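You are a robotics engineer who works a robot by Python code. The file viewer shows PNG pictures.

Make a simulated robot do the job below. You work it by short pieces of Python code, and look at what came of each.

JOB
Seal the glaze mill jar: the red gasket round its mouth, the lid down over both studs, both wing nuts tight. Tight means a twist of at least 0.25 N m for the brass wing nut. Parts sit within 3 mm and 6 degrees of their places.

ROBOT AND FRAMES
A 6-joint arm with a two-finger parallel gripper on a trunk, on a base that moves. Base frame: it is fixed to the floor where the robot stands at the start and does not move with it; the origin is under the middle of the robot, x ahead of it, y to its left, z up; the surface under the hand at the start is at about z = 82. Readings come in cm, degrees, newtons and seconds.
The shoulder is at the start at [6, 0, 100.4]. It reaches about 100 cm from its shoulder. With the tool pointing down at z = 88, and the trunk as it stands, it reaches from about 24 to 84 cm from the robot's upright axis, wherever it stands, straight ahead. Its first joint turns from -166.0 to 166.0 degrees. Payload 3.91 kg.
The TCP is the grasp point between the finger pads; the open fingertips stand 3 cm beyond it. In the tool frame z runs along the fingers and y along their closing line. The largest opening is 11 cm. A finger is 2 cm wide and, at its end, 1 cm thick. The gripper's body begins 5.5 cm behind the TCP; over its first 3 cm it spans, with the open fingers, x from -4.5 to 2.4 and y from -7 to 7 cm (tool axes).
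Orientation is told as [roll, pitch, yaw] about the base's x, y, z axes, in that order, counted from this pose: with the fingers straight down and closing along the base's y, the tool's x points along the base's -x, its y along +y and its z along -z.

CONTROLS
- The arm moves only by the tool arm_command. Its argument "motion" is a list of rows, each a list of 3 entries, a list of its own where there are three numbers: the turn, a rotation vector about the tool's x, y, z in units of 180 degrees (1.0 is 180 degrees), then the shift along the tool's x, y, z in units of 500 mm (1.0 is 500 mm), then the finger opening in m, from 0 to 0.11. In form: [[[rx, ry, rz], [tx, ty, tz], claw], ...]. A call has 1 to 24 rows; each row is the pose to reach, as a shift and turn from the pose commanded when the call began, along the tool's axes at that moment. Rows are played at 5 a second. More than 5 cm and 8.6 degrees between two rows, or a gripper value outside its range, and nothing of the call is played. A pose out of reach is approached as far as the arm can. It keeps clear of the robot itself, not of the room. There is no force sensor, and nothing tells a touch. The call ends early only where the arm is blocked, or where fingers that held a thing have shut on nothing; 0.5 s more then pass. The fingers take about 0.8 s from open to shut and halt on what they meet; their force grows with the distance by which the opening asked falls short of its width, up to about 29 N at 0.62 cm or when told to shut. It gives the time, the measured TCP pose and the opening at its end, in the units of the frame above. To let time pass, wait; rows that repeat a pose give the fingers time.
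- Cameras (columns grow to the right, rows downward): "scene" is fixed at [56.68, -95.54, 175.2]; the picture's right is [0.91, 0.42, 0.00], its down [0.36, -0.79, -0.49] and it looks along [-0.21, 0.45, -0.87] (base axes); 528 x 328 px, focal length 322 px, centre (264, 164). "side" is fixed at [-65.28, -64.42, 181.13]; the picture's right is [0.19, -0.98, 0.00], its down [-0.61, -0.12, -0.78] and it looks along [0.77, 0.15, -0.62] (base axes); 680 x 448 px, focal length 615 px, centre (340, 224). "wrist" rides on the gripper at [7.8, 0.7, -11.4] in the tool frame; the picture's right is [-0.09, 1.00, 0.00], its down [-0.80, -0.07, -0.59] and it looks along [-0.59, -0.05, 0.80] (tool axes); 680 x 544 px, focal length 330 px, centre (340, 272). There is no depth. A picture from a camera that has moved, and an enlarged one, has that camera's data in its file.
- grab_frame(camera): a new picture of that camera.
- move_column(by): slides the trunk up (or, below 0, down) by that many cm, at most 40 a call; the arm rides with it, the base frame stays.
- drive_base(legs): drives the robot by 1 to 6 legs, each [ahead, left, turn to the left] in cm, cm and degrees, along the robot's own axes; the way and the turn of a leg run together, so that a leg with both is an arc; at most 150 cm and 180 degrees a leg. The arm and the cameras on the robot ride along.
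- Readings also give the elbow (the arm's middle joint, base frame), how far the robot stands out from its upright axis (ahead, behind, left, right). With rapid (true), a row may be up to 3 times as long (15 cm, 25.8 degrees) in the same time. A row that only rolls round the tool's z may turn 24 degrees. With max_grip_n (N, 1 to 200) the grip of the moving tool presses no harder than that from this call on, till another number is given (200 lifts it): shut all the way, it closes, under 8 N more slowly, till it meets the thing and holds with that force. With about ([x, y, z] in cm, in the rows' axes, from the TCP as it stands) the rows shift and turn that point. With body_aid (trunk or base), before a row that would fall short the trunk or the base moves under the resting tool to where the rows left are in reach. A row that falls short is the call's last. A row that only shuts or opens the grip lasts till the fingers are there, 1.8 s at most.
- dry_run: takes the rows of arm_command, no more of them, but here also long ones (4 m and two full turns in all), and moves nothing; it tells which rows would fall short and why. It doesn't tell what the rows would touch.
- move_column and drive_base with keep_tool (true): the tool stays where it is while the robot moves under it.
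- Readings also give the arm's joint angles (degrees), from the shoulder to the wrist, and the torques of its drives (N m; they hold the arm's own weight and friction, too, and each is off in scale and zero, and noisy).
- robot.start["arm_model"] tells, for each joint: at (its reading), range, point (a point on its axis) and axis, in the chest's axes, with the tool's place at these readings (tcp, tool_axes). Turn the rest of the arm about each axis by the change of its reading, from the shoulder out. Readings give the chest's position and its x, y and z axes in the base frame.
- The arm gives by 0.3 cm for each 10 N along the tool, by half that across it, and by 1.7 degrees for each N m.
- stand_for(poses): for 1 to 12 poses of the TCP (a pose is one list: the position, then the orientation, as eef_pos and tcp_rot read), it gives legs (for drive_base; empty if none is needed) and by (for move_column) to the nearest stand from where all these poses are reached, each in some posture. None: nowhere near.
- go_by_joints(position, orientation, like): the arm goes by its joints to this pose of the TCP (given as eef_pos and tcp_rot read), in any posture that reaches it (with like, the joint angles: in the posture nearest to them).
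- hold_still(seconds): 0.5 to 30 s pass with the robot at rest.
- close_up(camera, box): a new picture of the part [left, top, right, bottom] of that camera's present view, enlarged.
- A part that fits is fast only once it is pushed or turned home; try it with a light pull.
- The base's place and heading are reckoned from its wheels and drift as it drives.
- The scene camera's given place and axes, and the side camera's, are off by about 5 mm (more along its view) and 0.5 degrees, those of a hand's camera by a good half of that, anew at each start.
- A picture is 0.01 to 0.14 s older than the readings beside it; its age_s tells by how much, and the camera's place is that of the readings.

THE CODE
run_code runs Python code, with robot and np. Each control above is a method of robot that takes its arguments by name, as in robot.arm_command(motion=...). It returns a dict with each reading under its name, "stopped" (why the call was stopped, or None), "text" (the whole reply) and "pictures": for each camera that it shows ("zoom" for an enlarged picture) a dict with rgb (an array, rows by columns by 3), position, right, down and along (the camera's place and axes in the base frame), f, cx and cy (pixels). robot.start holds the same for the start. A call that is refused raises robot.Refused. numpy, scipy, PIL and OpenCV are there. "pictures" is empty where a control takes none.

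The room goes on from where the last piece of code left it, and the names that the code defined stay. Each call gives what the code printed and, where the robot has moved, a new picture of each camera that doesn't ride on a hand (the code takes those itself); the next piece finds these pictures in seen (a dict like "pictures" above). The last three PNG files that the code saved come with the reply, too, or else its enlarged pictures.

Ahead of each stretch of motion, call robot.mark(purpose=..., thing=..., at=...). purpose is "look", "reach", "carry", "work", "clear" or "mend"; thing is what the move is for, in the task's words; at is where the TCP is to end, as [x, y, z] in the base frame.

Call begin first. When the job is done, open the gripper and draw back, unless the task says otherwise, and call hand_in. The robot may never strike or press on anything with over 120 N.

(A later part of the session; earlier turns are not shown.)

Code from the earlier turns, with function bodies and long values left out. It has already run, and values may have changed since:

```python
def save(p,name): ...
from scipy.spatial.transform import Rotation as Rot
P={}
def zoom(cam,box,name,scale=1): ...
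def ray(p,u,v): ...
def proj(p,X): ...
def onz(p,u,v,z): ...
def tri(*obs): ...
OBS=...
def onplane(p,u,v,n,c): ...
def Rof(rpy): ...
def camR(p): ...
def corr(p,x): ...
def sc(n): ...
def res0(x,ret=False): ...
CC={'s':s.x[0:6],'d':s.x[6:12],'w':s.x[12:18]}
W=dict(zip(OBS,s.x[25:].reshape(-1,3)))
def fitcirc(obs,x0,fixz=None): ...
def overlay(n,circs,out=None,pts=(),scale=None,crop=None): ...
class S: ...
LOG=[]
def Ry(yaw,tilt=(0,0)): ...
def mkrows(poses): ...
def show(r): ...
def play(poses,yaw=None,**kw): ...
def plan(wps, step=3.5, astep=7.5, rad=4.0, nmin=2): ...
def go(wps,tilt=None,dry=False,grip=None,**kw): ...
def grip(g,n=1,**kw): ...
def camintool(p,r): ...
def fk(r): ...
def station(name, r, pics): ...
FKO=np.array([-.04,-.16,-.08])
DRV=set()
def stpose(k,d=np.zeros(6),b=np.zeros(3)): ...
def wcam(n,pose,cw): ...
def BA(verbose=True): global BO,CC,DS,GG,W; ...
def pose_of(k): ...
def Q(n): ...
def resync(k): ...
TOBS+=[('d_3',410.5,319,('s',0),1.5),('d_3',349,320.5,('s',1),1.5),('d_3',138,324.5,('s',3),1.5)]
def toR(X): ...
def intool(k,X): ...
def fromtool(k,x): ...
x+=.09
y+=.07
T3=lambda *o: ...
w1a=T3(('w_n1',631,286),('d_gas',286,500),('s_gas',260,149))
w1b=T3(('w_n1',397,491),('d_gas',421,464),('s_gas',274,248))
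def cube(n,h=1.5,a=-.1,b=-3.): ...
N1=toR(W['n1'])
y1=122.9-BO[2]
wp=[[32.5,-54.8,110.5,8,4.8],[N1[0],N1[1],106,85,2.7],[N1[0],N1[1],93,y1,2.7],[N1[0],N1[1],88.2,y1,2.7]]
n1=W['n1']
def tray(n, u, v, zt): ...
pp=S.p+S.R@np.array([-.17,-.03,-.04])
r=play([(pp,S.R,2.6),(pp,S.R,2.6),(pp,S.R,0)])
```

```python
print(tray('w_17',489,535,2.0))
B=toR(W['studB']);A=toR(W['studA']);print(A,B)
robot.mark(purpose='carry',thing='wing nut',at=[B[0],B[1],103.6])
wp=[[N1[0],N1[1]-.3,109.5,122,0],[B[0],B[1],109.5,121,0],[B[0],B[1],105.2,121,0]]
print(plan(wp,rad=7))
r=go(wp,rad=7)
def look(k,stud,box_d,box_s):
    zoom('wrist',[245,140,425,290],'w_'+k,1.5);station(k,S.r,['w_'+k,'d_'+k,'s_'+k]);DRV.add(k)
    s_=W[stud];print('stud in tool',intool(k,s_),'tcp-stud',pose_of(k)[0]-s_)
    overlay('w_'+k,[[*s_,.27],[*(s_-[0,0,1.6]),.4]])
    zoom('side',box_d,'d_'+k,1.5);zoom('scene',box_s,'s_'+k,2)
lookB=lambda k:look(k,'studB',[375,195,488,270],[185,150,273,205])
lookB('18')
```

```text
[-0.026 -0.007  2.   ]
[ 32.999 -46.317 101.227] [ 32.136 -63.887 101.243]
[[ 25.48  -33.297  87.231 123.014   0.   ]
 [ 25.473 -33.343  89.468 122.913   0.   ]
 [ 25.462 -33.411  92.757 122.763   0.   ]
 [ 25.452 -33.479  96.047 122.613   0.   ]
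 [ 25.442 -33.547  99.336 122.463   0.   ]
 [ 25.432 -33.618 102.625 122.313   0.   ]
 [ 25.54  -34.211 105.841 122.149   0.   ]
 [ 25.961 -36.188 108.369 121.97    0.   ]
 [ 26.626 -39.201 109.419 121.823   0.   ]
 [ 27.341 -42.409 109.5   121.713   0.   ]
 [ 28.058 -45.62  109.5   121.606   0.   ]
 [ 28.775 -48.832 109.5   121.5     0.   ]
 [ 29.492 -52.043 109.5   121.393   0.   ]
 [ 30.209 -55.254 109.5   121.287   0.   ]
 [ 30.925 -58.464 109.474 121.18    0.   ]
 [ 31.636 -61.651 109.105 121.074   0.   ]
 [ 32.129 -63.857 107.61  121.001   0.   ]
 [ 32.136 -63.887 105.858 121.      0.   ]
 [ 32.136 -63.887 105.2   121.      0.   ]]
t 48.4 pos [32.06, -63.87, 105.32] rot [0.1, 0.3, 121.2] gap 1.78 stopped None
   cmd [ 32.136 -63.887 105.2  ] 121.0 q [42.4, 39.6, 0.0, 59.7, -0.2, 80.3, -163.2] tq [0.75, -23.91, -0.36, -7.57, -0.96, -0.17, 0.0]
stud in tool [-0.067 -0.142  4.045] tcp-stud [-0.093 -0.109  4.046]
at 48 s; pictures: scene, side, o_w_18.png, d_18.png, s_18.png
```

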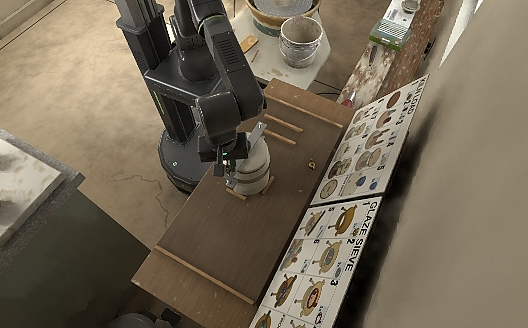

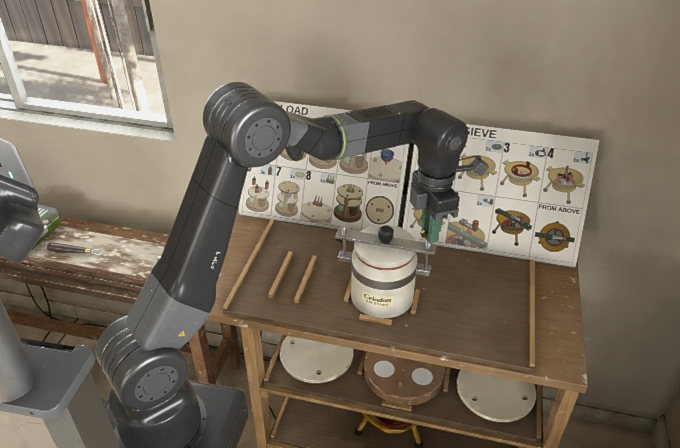

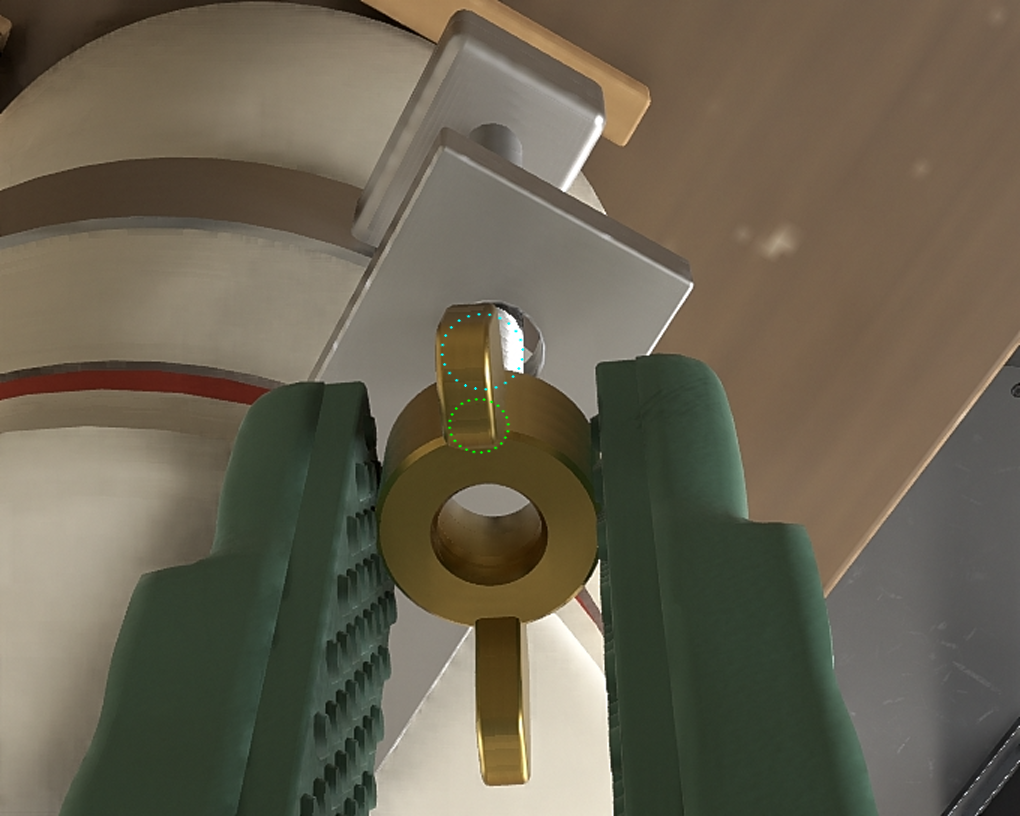

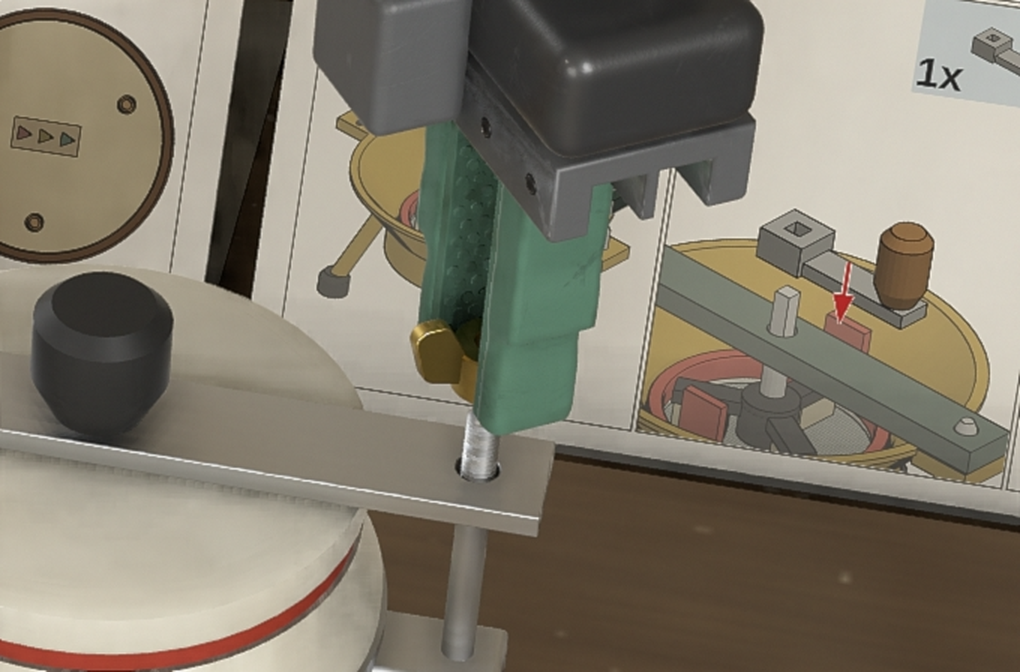

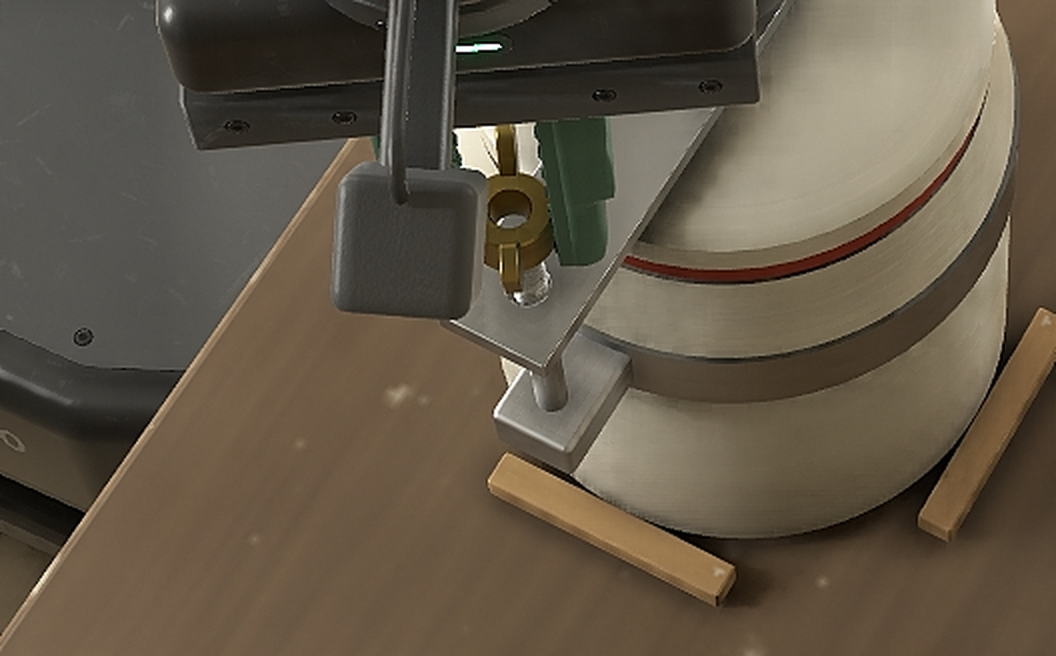

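```python
OBS['bB1']=[('d_18',540,517),('w_18',694,286),('s_14',300,493),('w_14',43,433),('d_14',928,402)]
OBS['bB2']=[('d_18',555,444),('w_18',444,144),('s_18',545,362),('s_14',379,532),('w_14',95,531),('d_14',943,331)]
OBS['nut18']=[('w_18',489,535),('s_18',511,208)];OBS['sp4'].append(('w_18',779,241))
TOBS+=[('s_18',710,87,('s',0),1.5),('s_18',604,96,('s',1),1.5),('s_18',344,118,('s',2),1.5),('s_18',236.5,127,('s',3),1.5)]
BA(False);print(W['nut18']-W['studB'],intool('18',W['nut18']),intool('18',W['studB']),W['bB1'],W['bB2'])
overlay('w_18',[[*W['studB'],.27],[*(W['studB']-[0,0,1.6]),.4]],pts=[W['bB1'],W['bB2']])
```

```text
{'s': array([ 0.104, -0.154, -1.161, -0.381,  0.039, -0.6  ]), 'd': array([ 0.025, -0.111,  0.118,  0.094,  0.058, -0.164]), 'w': array([ 0.342, -0.12 ,  0.703,  0.1  ,  0.212, -0.009])} [ 0.97   0.058  2.996  2.314 -6.36   4.581  2.52 ] base [-0.022 -0.009 -0.136] sd w [0.015 0.045 0.065 0.063 0.055 0.051] cost 31.56672638491517
0 [-0.007  0.05  -0.008  0.029  0.056 -0.019]
1 [-0.002 -0.018 -0.014  0.015  0.006  0.006]
2 [ 0.013 -0.021  0.007 -0.008 -0.001  0.011]
3 [ 0.028 -0.019  0.017 -0.012 -0.035  0.01 ]
4 [-0.003  0.026 -0.015  0.005  0.    -0.001]
5 [-0.031 -0.008  0.021 -0.006  0.011  0.   ]
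6 [ 0.  0.  0. -0.  0.  0.]
7 [ 0.  0.  0. -0.  0.  0.]
8 [-0.004 -0.001  0.009 -0.001 -0.004 -0.02 ]
9 [-0.007 -0.007 -0.021 -0.006 -0.008 -0.029]
10 [-0. -0. -0.  0.  0. -0.]
11 [-0.012  0.014 -0.027  0.007  0.019  0.019]
12 [ 0.008 -0.008 -0.001 -0.014 -0.012 -0.013]
13 [-0.002 -0.007  0.021  0.028  0.003 -0.009]
14 [ 0.028 -0.002 -0.008  0.011 -0.035  0.043]
15 [-0.017  0.001  0.004 -0.002  0.007 -0.005]
16 [-0. -0. -0. -0. -0.  0.]
17 [-0. -0.  0. -0. -0.  0.]
18 [ 0.008  0.01   0.011  0.022 -0.029  0.004]
[-0.158  0.074  1.806] [-0.185 -0.029  2.267] [-0.05  -0.128  4.073] [ 30.547 -65.385  99.59 ] [ 33.295 -65.552  99.55 ]
at 48 s; pictures: o_w_18.png
```

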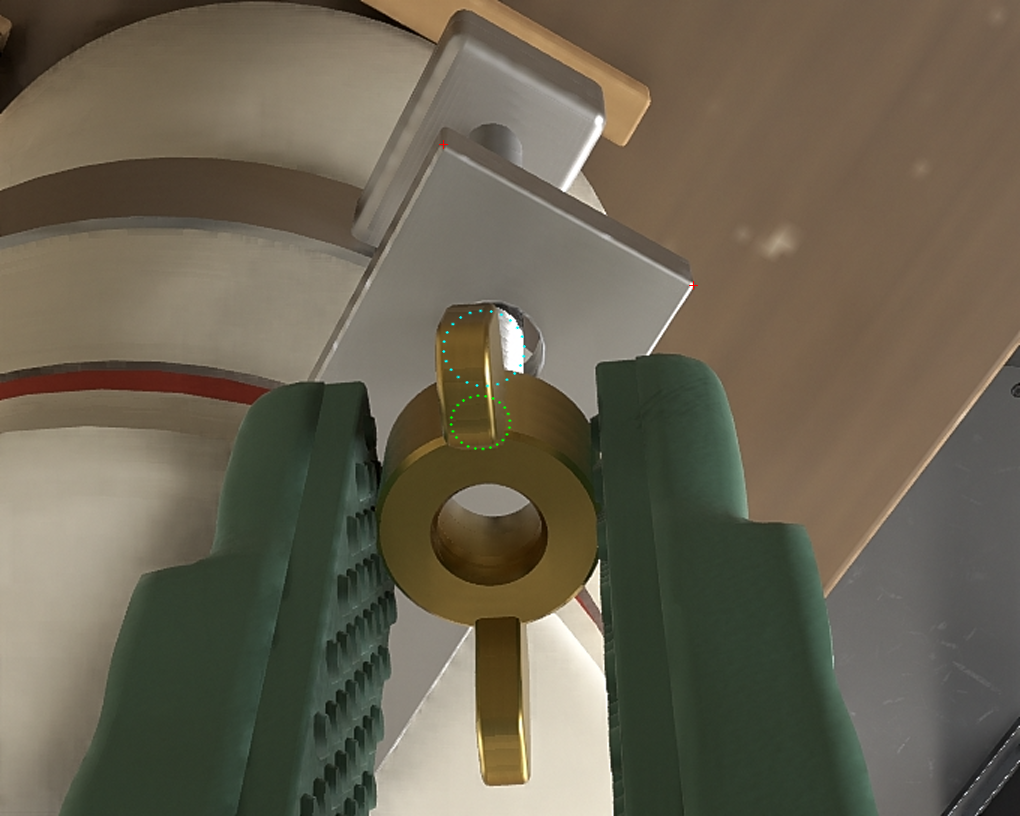

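```python
del OBS['nut18']
pp=S.p+S.R@np.array([-.02,-.13,0])
r=go([[pp[0],pp[1],104.45,121,0]],step=.6)
def look(k,stud,box_d,box_s):
    zoom('wrist',[245,140,425,290],'w_'+k,1.5);station(k,S.r,['w_'+k,'d_'+k,'s_'+k]);DRV.add(k)
    s_=W[stud];print('stud in tool',intool(k,s_),'tcp-stud',pose_of(k)[0]-s_)
    overlay('w_'+k,[[*s_,.27],[*(s_-[0,0,1.6]),.4]],pts=[W[j] for j in W if j[0]=='b'])
    print({j:(proj(Q('w_'+k),W[j])*1.5).round(1) for j in W if j[:2]=='b'+stud[-1]})
    zoom('side',box_d,'d_'+k,1.5);zoom('scene',box_s,'s_'+k,2)
lookB('19')
```

```text
t 49.6 pos [32.19, -63.78, 104.58] rot [0.1, 0.3, 121.2] gap 1.78 stopped None
   cmd [ 32.237 -63.803 104.45 ] 121.0 q [42.2, 39.9, 0.0, 60.5, -0.2, 79.3, -163.0] tq [0.42, -23.51, -0.45, -7.1, -0.97, -0.18, 0.07]
stud in tool [0.037 0.063 3.32 ] tcp-stud [0.031 0.08  3.32 ]
{'bB1': array([719.9, 307.1]), 'bB2': array([459.9, 161.3])}
at 50 s; pictures: scene, side, o_w_19.png, d_19.png, s_19.png
```

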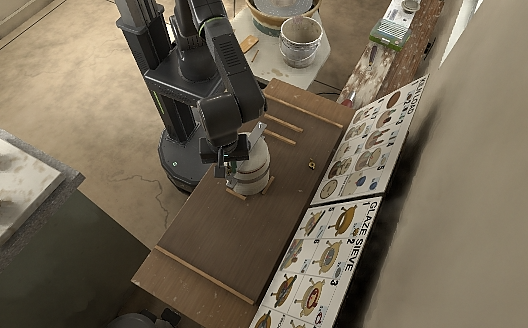

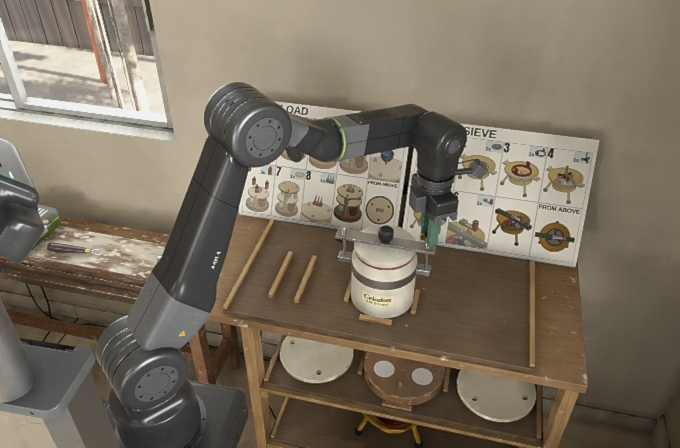

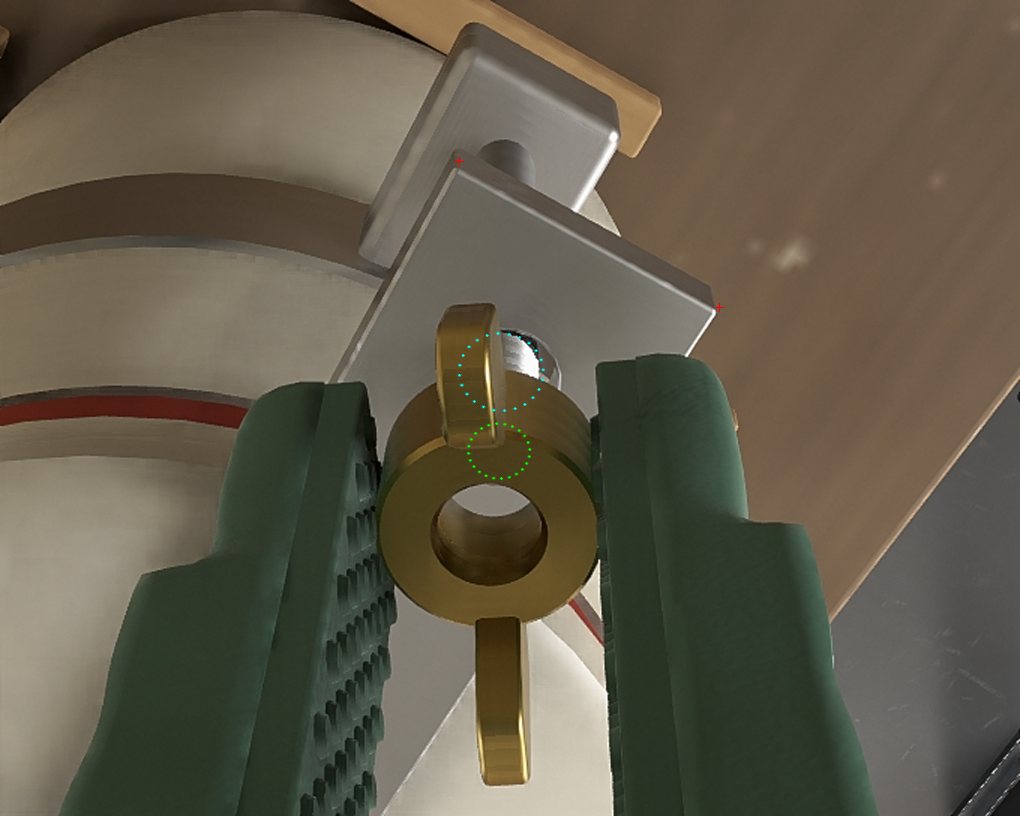

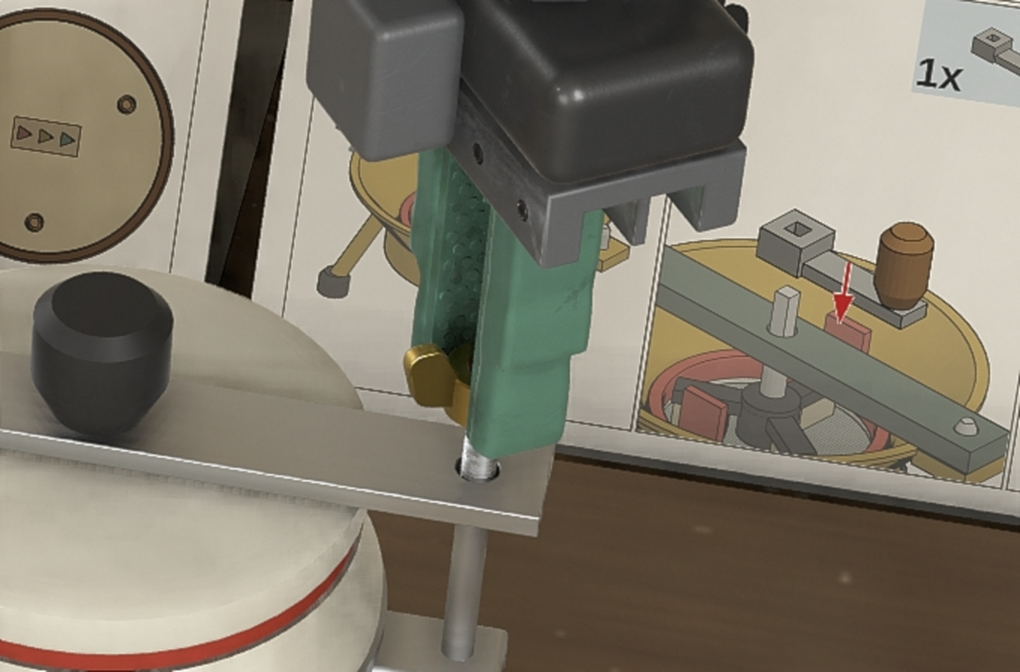

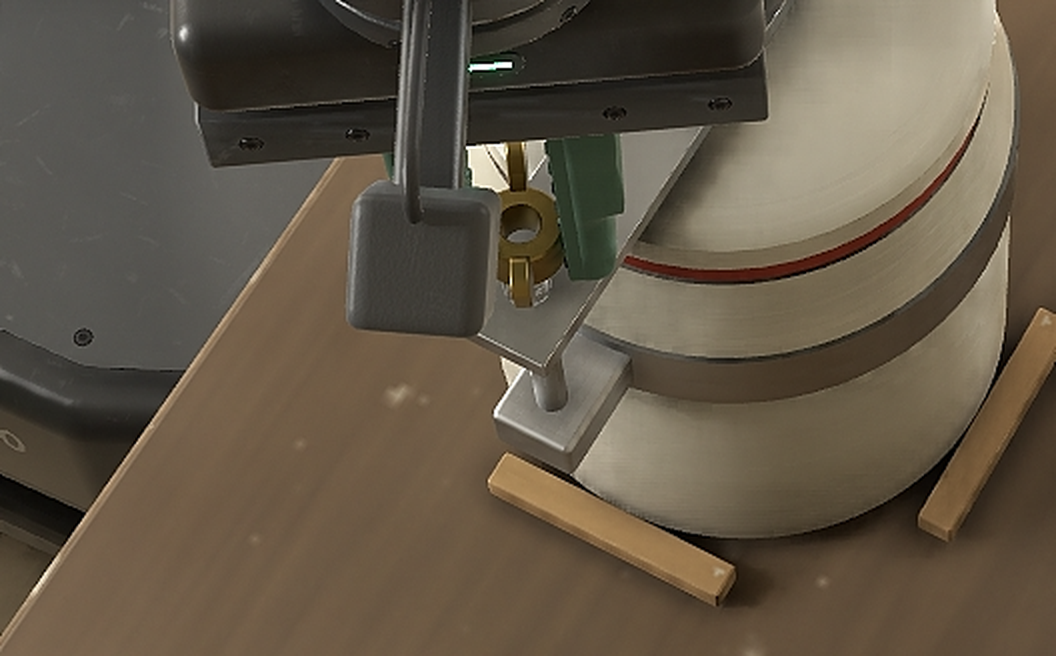

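```python
def est(r): return (np.array(r['eef_pos'])+fk(r)[0]+FKO)/2
def Fz(r,base): return (r['joint torques'][1]-base[0])/base[1]
baseB=(-23.6,.585)
xb,yb=S.p[0]-.02,S.p[1]-.02
for z in (103.9,103.55,103.2,102.9):
    r=play([([xb,yb,(S.p[2]+z)/2],S.R,0),([xb,yb,z],S.R,0)]);print('   est',est(r),'F',round(Fz(r,baseB),1))
    if Fz(r,baseB)>2.5:break
lookB('20')
```

```text
t 50.2 pos [32.26, -63.92, 104.04] rot [0.1, 0.3, 121.2] gap 1.78 stopped None
   cmd [ 32.217 -63.823 103.9  ] 121.0 q [42.3, 40.3, 0.0, 60.9, -0.2, 78.6, -163.0] tq [0.48, -23.63, 0.08, -7.19, -0.99, -0.11, 0.04]
   est [ 32.172 -63.952 103.932] F -0.1
t 50.9 pos [32.24, -63.79, 103.62] rot [0.1, 0.3, 121.2] gap 1.78 stopped None
   cmd [ 32.217 -63.823 103.55 ] 121.0 q [42.3, 40.4, 0.0, 61.2, -0.2, 78.1, -163.0] tq [1.02, -23.57, -0.3, -7.23, -0.91, -0.14, 0.02]
   est [ 32.161 -63.891 103.582] F 0.1
t 51.6 pos [32.22, -63.87, 103.3] rot [0.0, 0.3, 121.2] gap 1.78 stopped None
   cmd [ 32.217 -63.823 103.2  ] 121.0 q [42.3, 40.5, 0.0, 61.5, -0.1, 77.7, -163.1] tq [1.18, -24.96, -0.38, -7.87, -1.21, -0.15, 0.03]
   est [ 32.16  -63.91  103.276] F -2.3
t 52.2 pos [32.22, -63.86, 103.3] rot [0.1, 0.4, 121.2] gap 1.78 stopped None
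   cmd [ 32.217 -63.823 102.9  ] 121.0 q [42.3, 40.5, 0.0, 61.6, -0.2, 77.4, -163.0] tq [-0.53, -19.01, -0.01, -4.76, -0.32, 0.1, 0.09]
   est [ 32.143 -63.94  103.268] F 7.8
stud in tool [-0.024 -0.026  2.032] tcp-stud [-0.016 -0.02   2.032]
{'bB1': array([722.4, 374.7]), 'bB2': array([445.3, 222.7])}
at 52 s; pictures: scene, side, o_w_20.png, d_20.png, s_20.png
```

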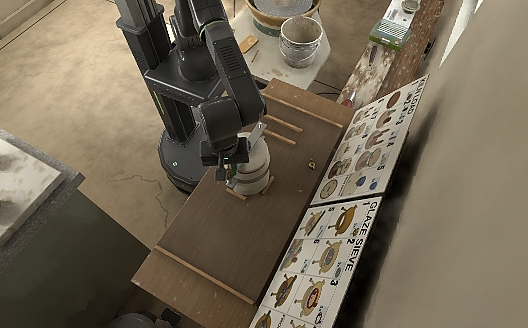

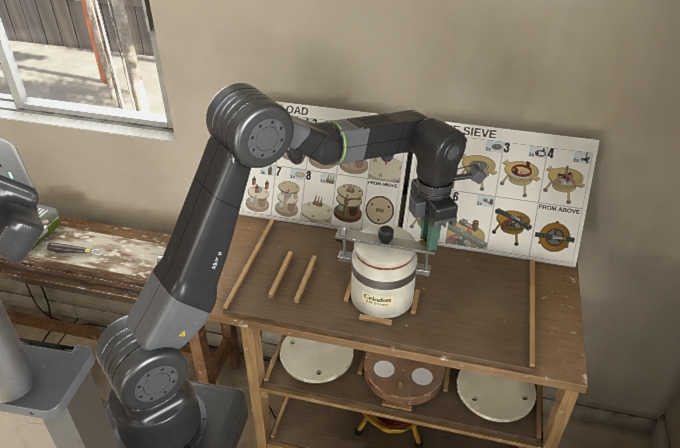

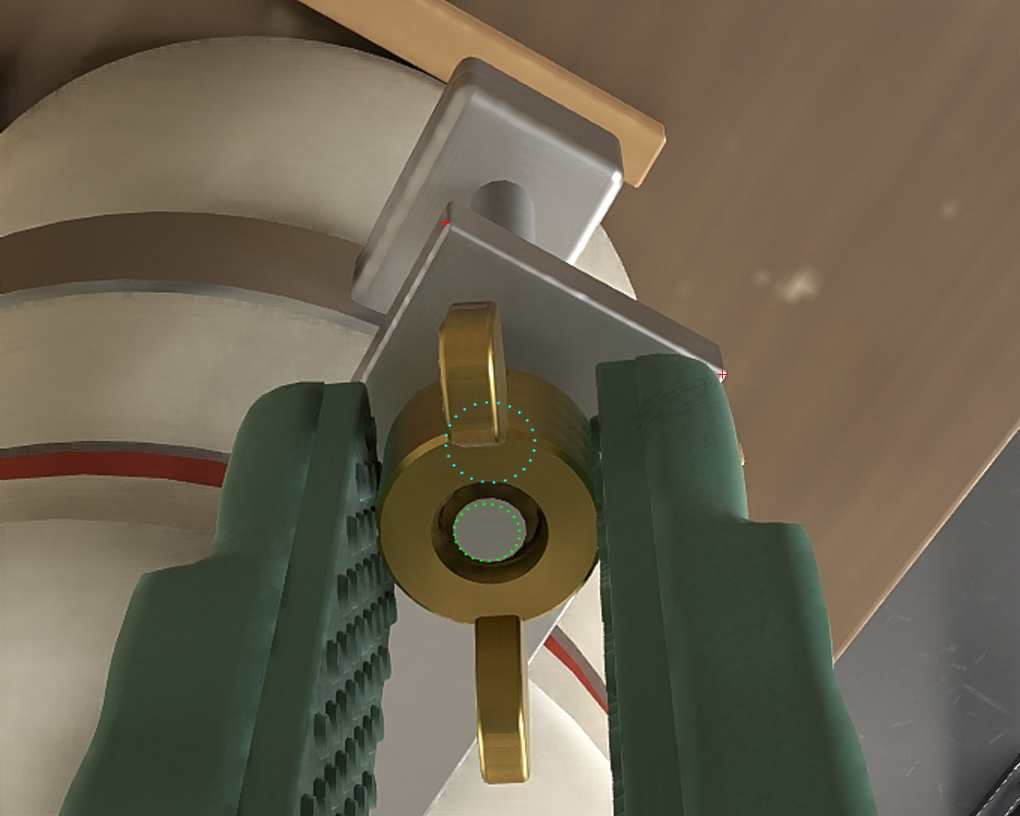

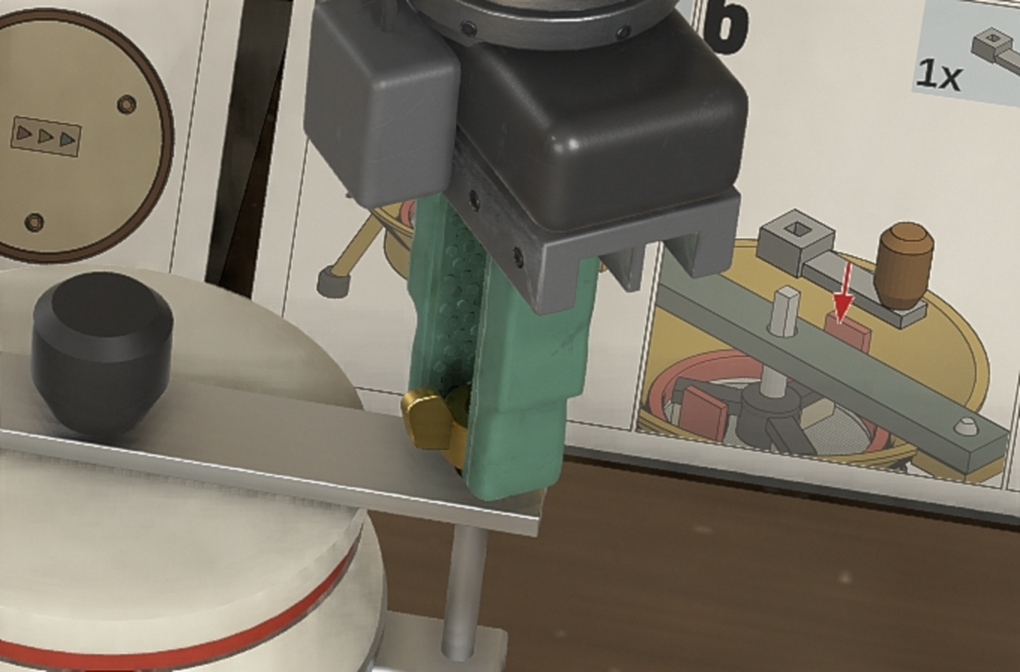

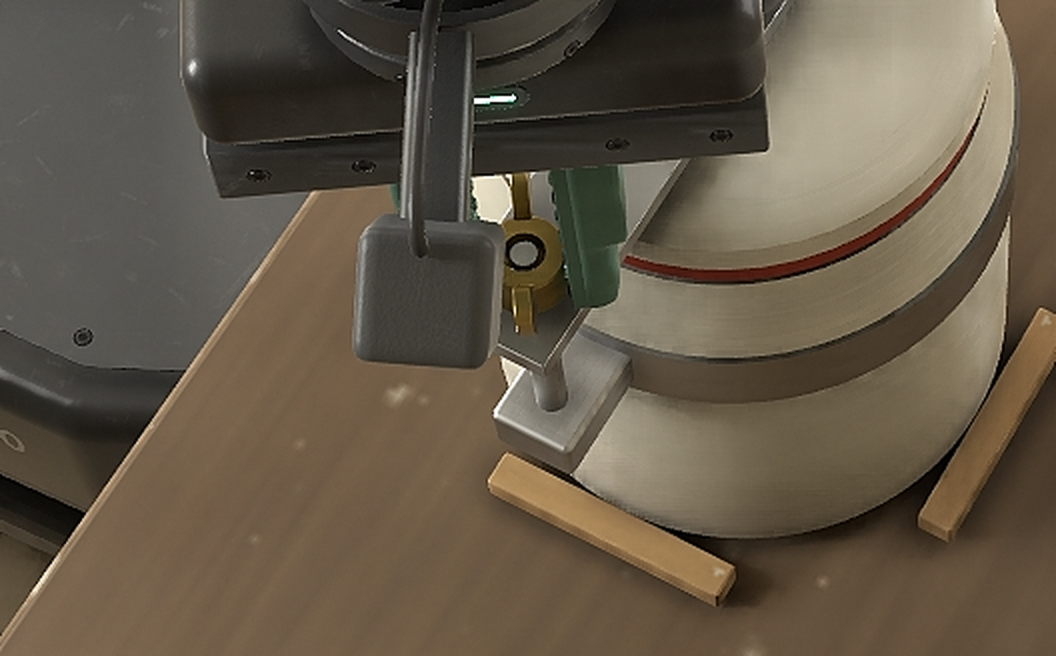

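```python
def turn(deg,rate=20.,dz=0.):
    n=1
    while True:
        i=np.arange(n);v=np.minimum(1,np.minimum((i+1)/2.,(n-i)/2.))
        if v.sum()*rate>=abs(deg):break
        n+=1
    u=np.cumsum(v)/v.sum()
    r=robot.arm_command(motion=[[[0,0,float(deg*t/180)],[0,0,float(dz*t/50)],S.g/100] for t in u])
    S.p=S.p+S.R@np.array([0,0,dz]);S.R=S.R@Rot.from_euler('z',deg,degrees=True).as_matrix();S.yaw-=deg;S.r=r
    LOG.append((S.p.copy(),S.R.copy(),{k:v for k,v in r.items() if k!='pictures'}));show(r)
    print('   est',est(r),'lag',round((r['tcp_rot'][2]-S.yaw+180)%360-180,2),'twist',r['joint torques'][6])
    if r['stopped']:print(r['text'])
    return r
robot.mark(purpose='work',thing='wing nut',at=[B[0],B[1],102.85])
r=turn(180)
lookB('21')
```

```text
t 54.6 pos [32.16, -63.89, 103.45] rot [-0.3, -0.5, -58.4] gap 1.78 stopped None
   cmd [ 32.217 -63.823 102.9  ] -59.0 q [42.2, 40.6, 0.0, 61.6, -0.3, 77.5, 16.6] tq [0.84, -20.54, -0.29, -5.64, -0.32, -0.58, 0.05]
   est [ 32.13  -63.898 103.301] lag 0.6 twist 0.05
stud in tool [-0.008  0.011  2.042] tcp-stud [-0.014  0.018  2.042]
{'bB1': array([272.7, 497.4]), 'bB2': array([532.3, 620.3])}
at 55 s; pictures: scene, side, o_w_21.png, d_21.png, s_21.png
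```

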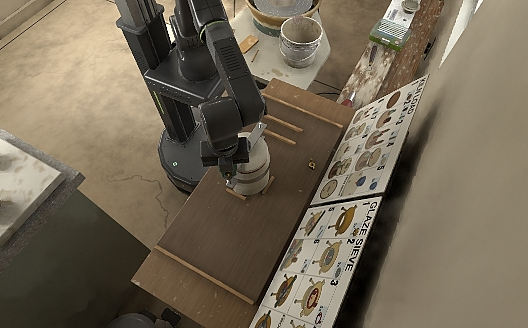

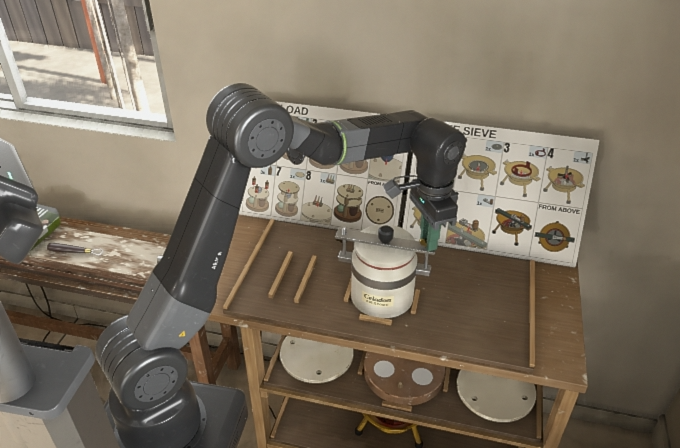

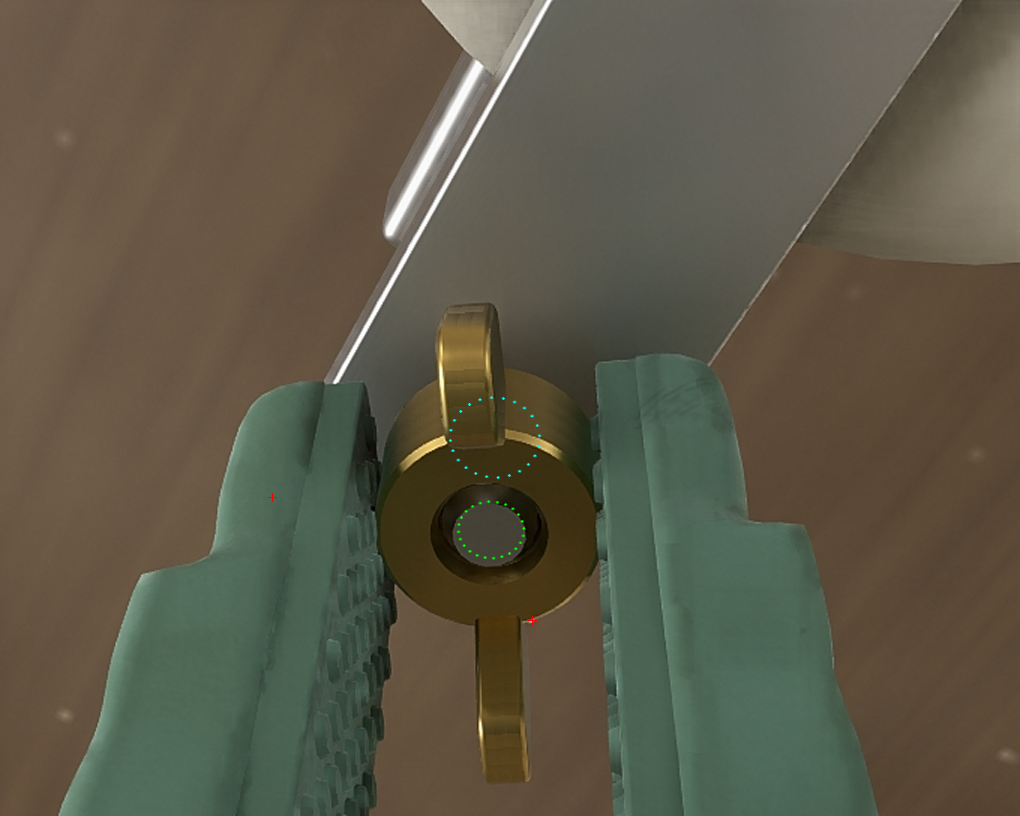

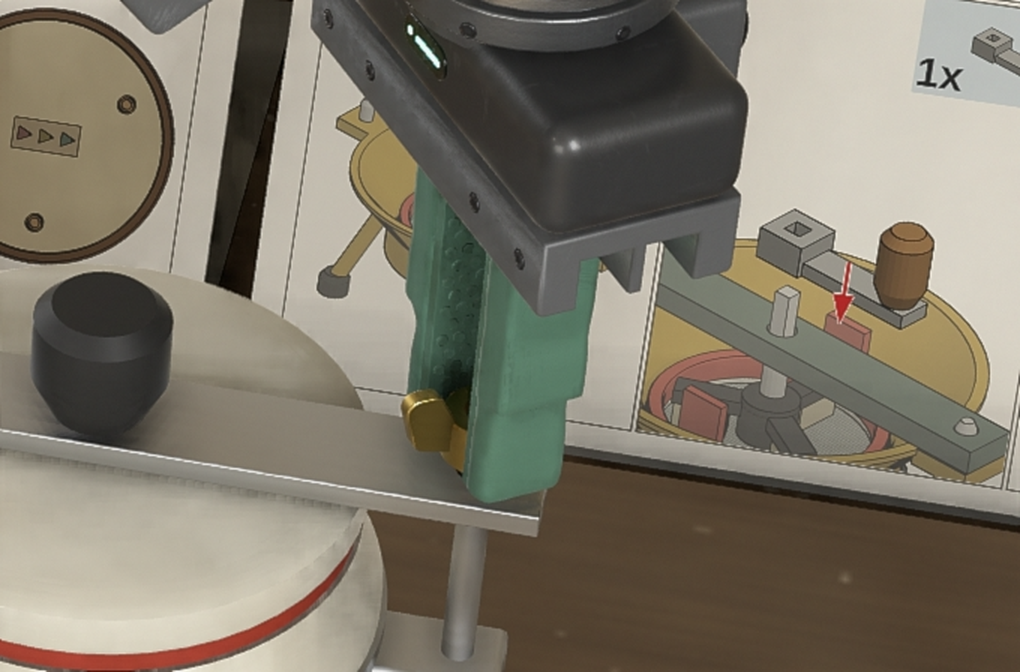

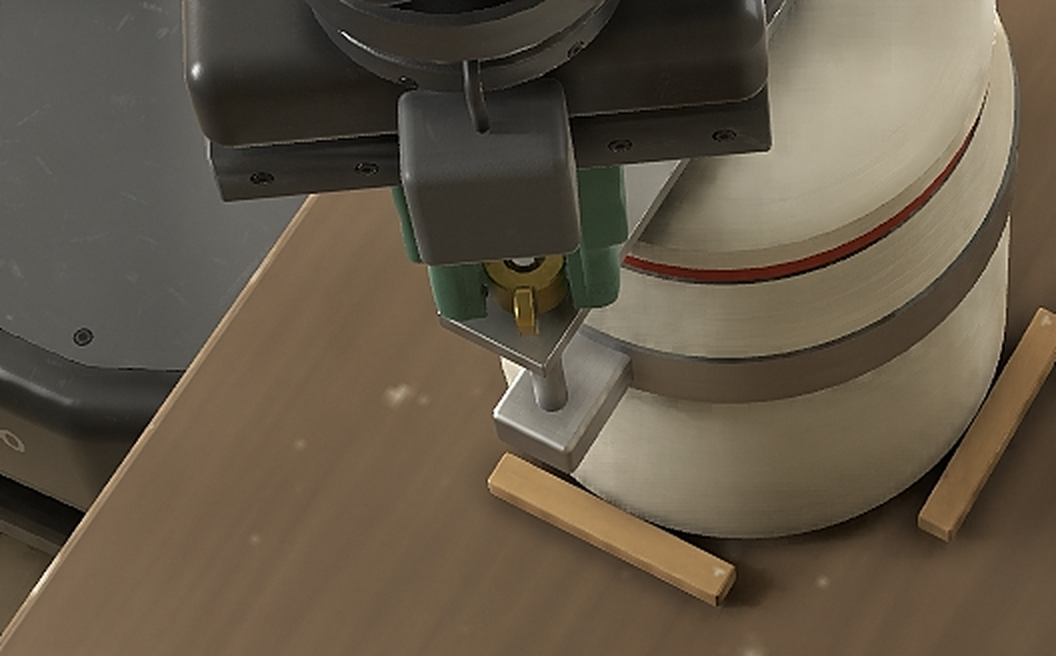

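```python
print([l for l in S.r['text'].split('\n') if 'allow' in l])
r=turn(90)
if r['joint torques'][6]<.2: r=turn(58)
print([l for l in S.r['text'].split('\n') if 'allow' in l])
lookB('22')
```

```text
["joints allow a turn about the tool's z of: [150.0, -190.0]"]
t 56.1 pos [32.17, -63.91, 103.41] rot [0.0, -0.1, -148.5] gap 1.78 stopped None
   cmd [ 32.217 -63.823 102.9  ] -149.0 q [42.3, 40.9, 0.0, 61.2, -0.2, 78.0, 106.6] tq [0.73, -20.52, -0.4, -6.18, -0.66, -0.3, 0.06]
   est [ 32.132 -63.952 103.24 ] lag 0.5 twist 0.06
t 57.3 pos [32.2, -63.76, 103.14] rot [0.1, 0.1, 153.5] gap 1.78 stopped None
   cmd [ 32.217 -63.823 102.9  ] -207.0 q [42.3, 40.7, 0.0, 61.5, -0.1, 77.6, 164.8] tq [0.8, -21.27, -0.19, -6.66, -0.41, -0.45, 0.09]
   est [ 32.147 -63.855 103.109] lag 0.5 twist 0.09
["joints allow a turn about the tool's z of: [0.0, -330.0]"]
stud in tool [-0.02   0.011  1.861] tcp-stud [0.021 0.007 1.861]
{'bB1': array([723. , 501.8]), 'bB2': array([584. , 243.2])}
at 57 s; pictures: scene, side, o_w_22.png, d_22.png, s_22.png
```

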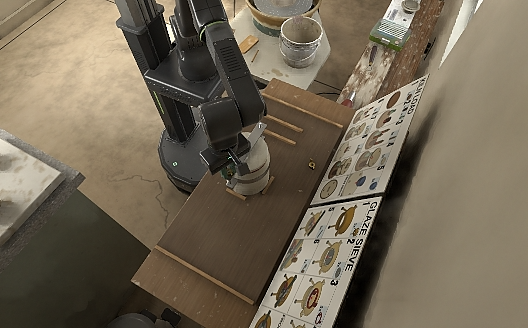

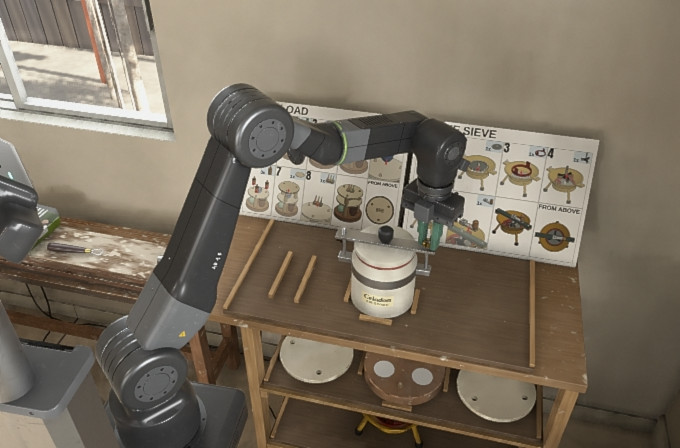

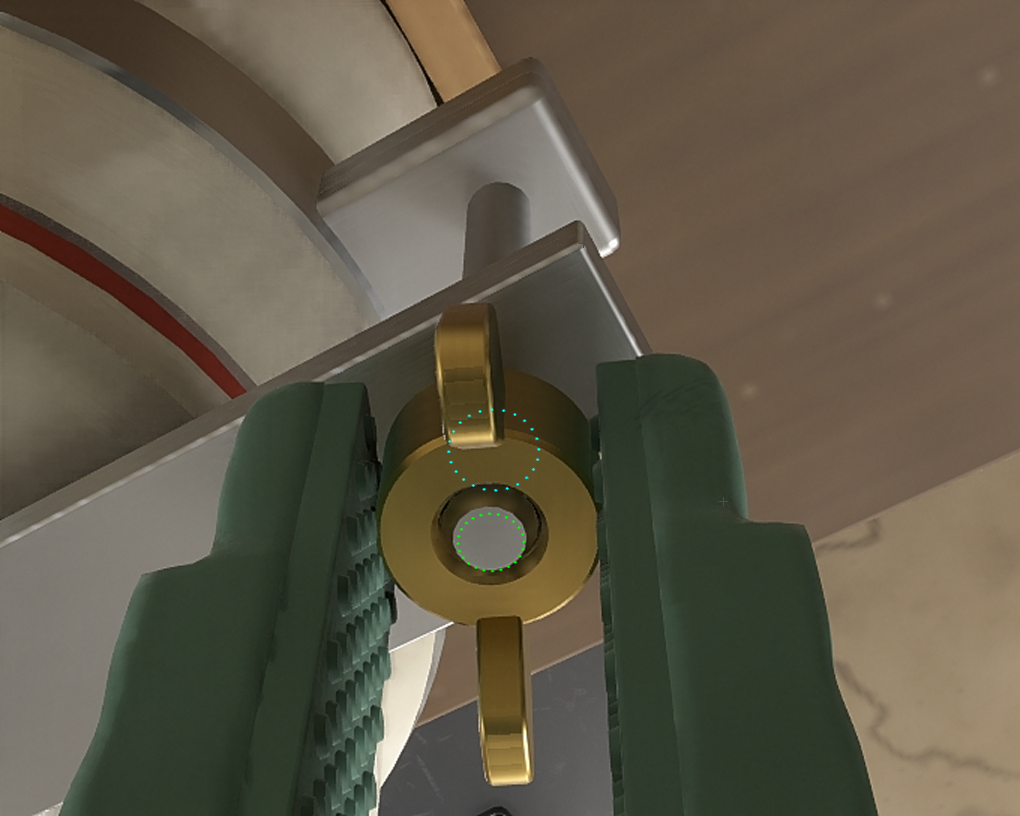

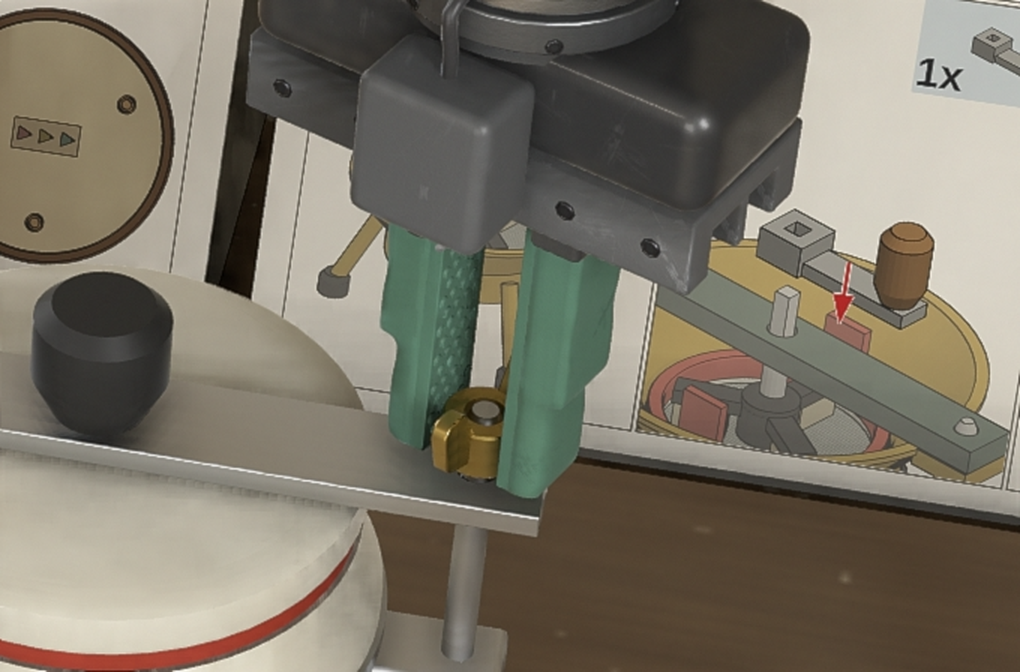

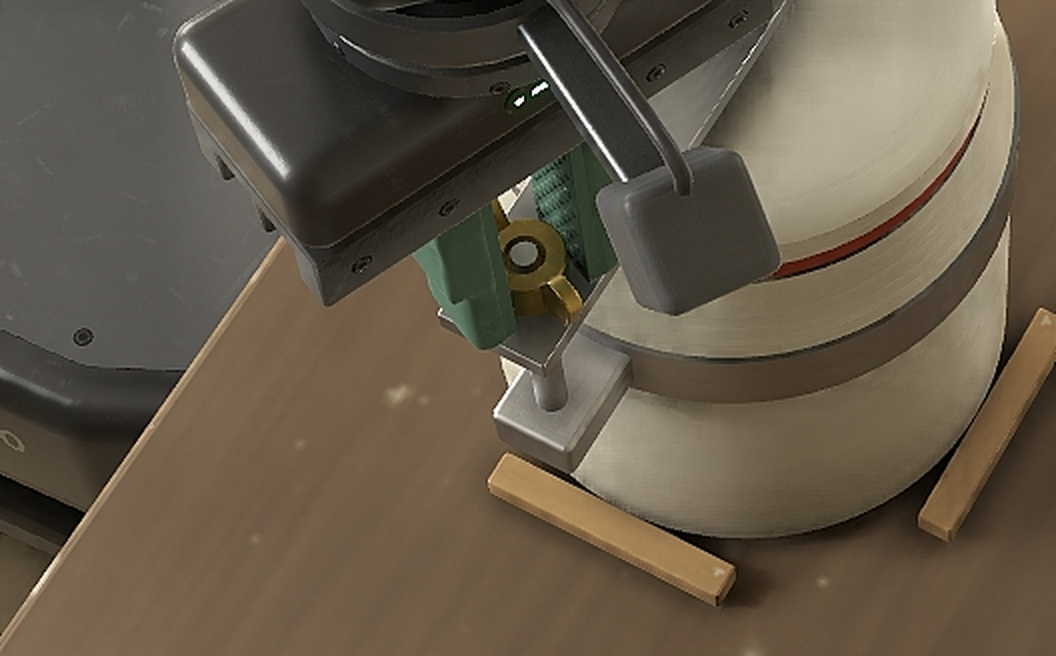

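```python
def zaxis(n,u,v,xy):
    q=wcam(n,(np.zeros(3),np.eye(3)),CC['w']);o,d=ray(q,u/1.5,v/1.5);return (o+d*(xy[0]-o[0])/d[0])[2]
print([zaxis('w_22',489.5,v,[-.02,0]) for v in(530,534.5,538.5)])
sB=W['studB']
zoom('side',[410,228,450,258],'d_22z',1);print(P['d_22z']['f'])
c_=(proj(Q('d_22z'),sB-[0,0,.6])*5).astype(int)
overlay('d_22z',[[*sB,.28],[sB[0],sB[1],sB[2]-.07,.92],[sB[0],sB[1],sB[2]-1.27,.92]],pts=[W['bB1'],W['bB2']],scale=5,crop=[c_[0]-400,c_[1]-350,c_[0]+400,c_[1]+400])
n1=W['n1'];c_=(proj(Q('d_gas'),n1-[0,0,.6])*5).astype(int)
overlay('d_gas',[[*n1,.47],[*n1,.92],[n1[0],n1[1],n1[2]-1.2,.92]],scale=5,crop=[c_[0]-400,c_[1]-350,c_[0]+400,c_[1]+400])
```

```text
[np.float64(2.067747109346719), np.float64(1.9947645154826628), np.float64(1.9303763691877407)]
9190.5
at 57 s; pictures: d_22z.png, o_d_22z.png, o_d_gas.png
```

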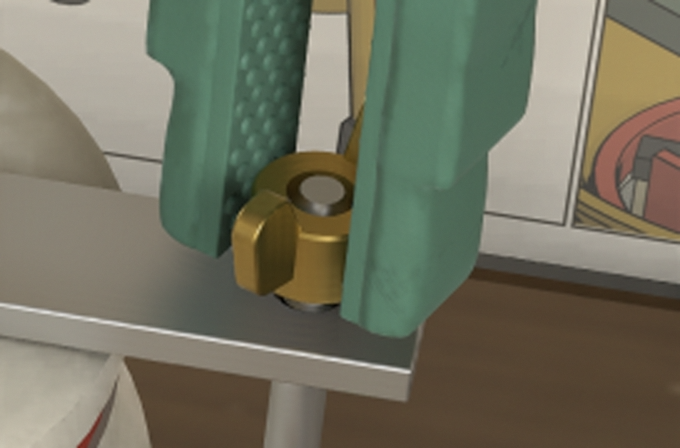

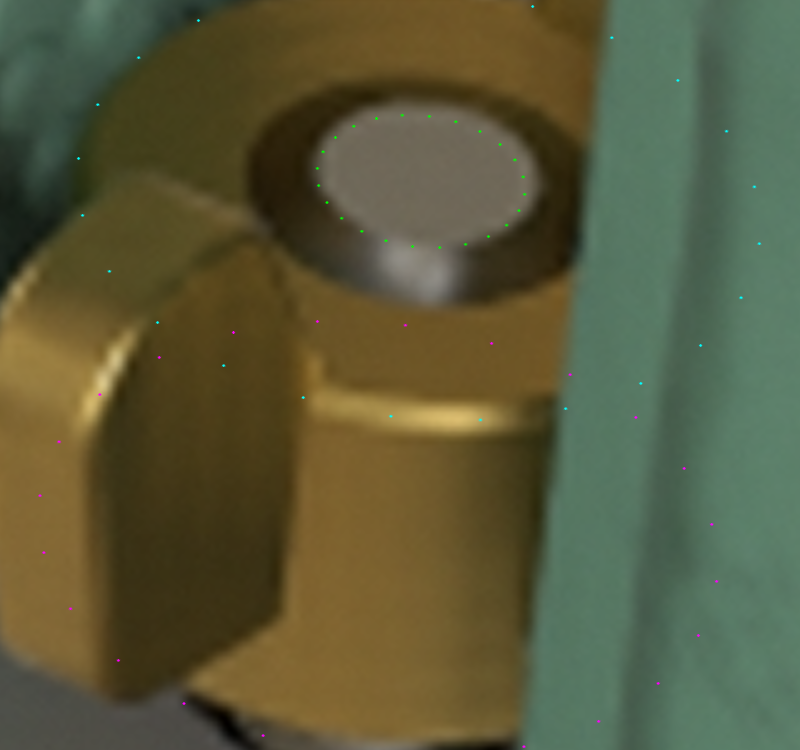

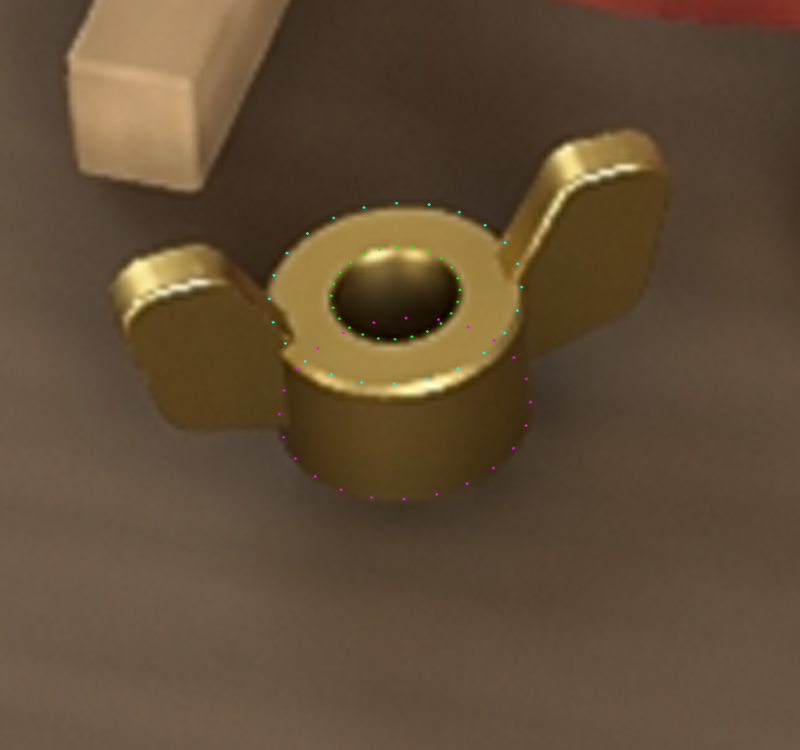

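```python
def prof(deg,rate):
    n=1
    while True:
        i=np.arange(n);v=np.minimum(1,np.minimum((i+1)/2.,(n-i)/2.))
        if v.sum()*rate>=abs(deg):break
        n+=1
    return np.cumsum(v)/v.sum()*deg
def regrip(back,dry=False,close=True):
    rows=[[[0,0,0],[0,0,0],.055]]+[[[0,0,float(-a/180)],[0,0,0],.055] for a in prof(back,23.5)]
    if close:rows+=[[[0,0,-back/180],[0,0,0],.055],[[0,0,-back/180],[0,0,0],0.]]
    if dry:return robot.dry_run(motion=rows)['text']
    r=robot.arm_command(motion=rows)
    S.R=S.R@Rot.from_euler('z',-back,degrees=True).as_matrix();S.yaw+=back;S.r=r;S.g=0 if close else 5.5;show(r);print('   est',est(r))
    if r['stopped']:print(r['text'])
    return r
t_=regrip(333,dry=True);print(t_)
if t_.startswith('every'):
    r=regrip(333)
    lookB('23')
```

```text
every row is in reach
t 62.6 pos [32.22, -63.79, 102.98] rot [0.1, 0.2, 126.3] gap 1.68 stopped None
   cmd [ 32.217 -63.823 102.9  ] 126.0 q [42.2, 40.8, 0.0, 61.8, -0.2, 77.2, -168.2] tq [-0.65, -24.08, -0.19, -6.76, -0.43, 0.25, 0.03]
   est [ 32.188 -63.874 102.875]
stud in tool [-0.036  0.068  1.668] tcp-stud [0.076 0.018 1.668]
{'bB1': array([741.2, 412.8]), 'bB2': array([477.1, 236.5])}
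at 63 s; pictures: scene, side, o_w_23.png, d_23.png, s_23.png
```

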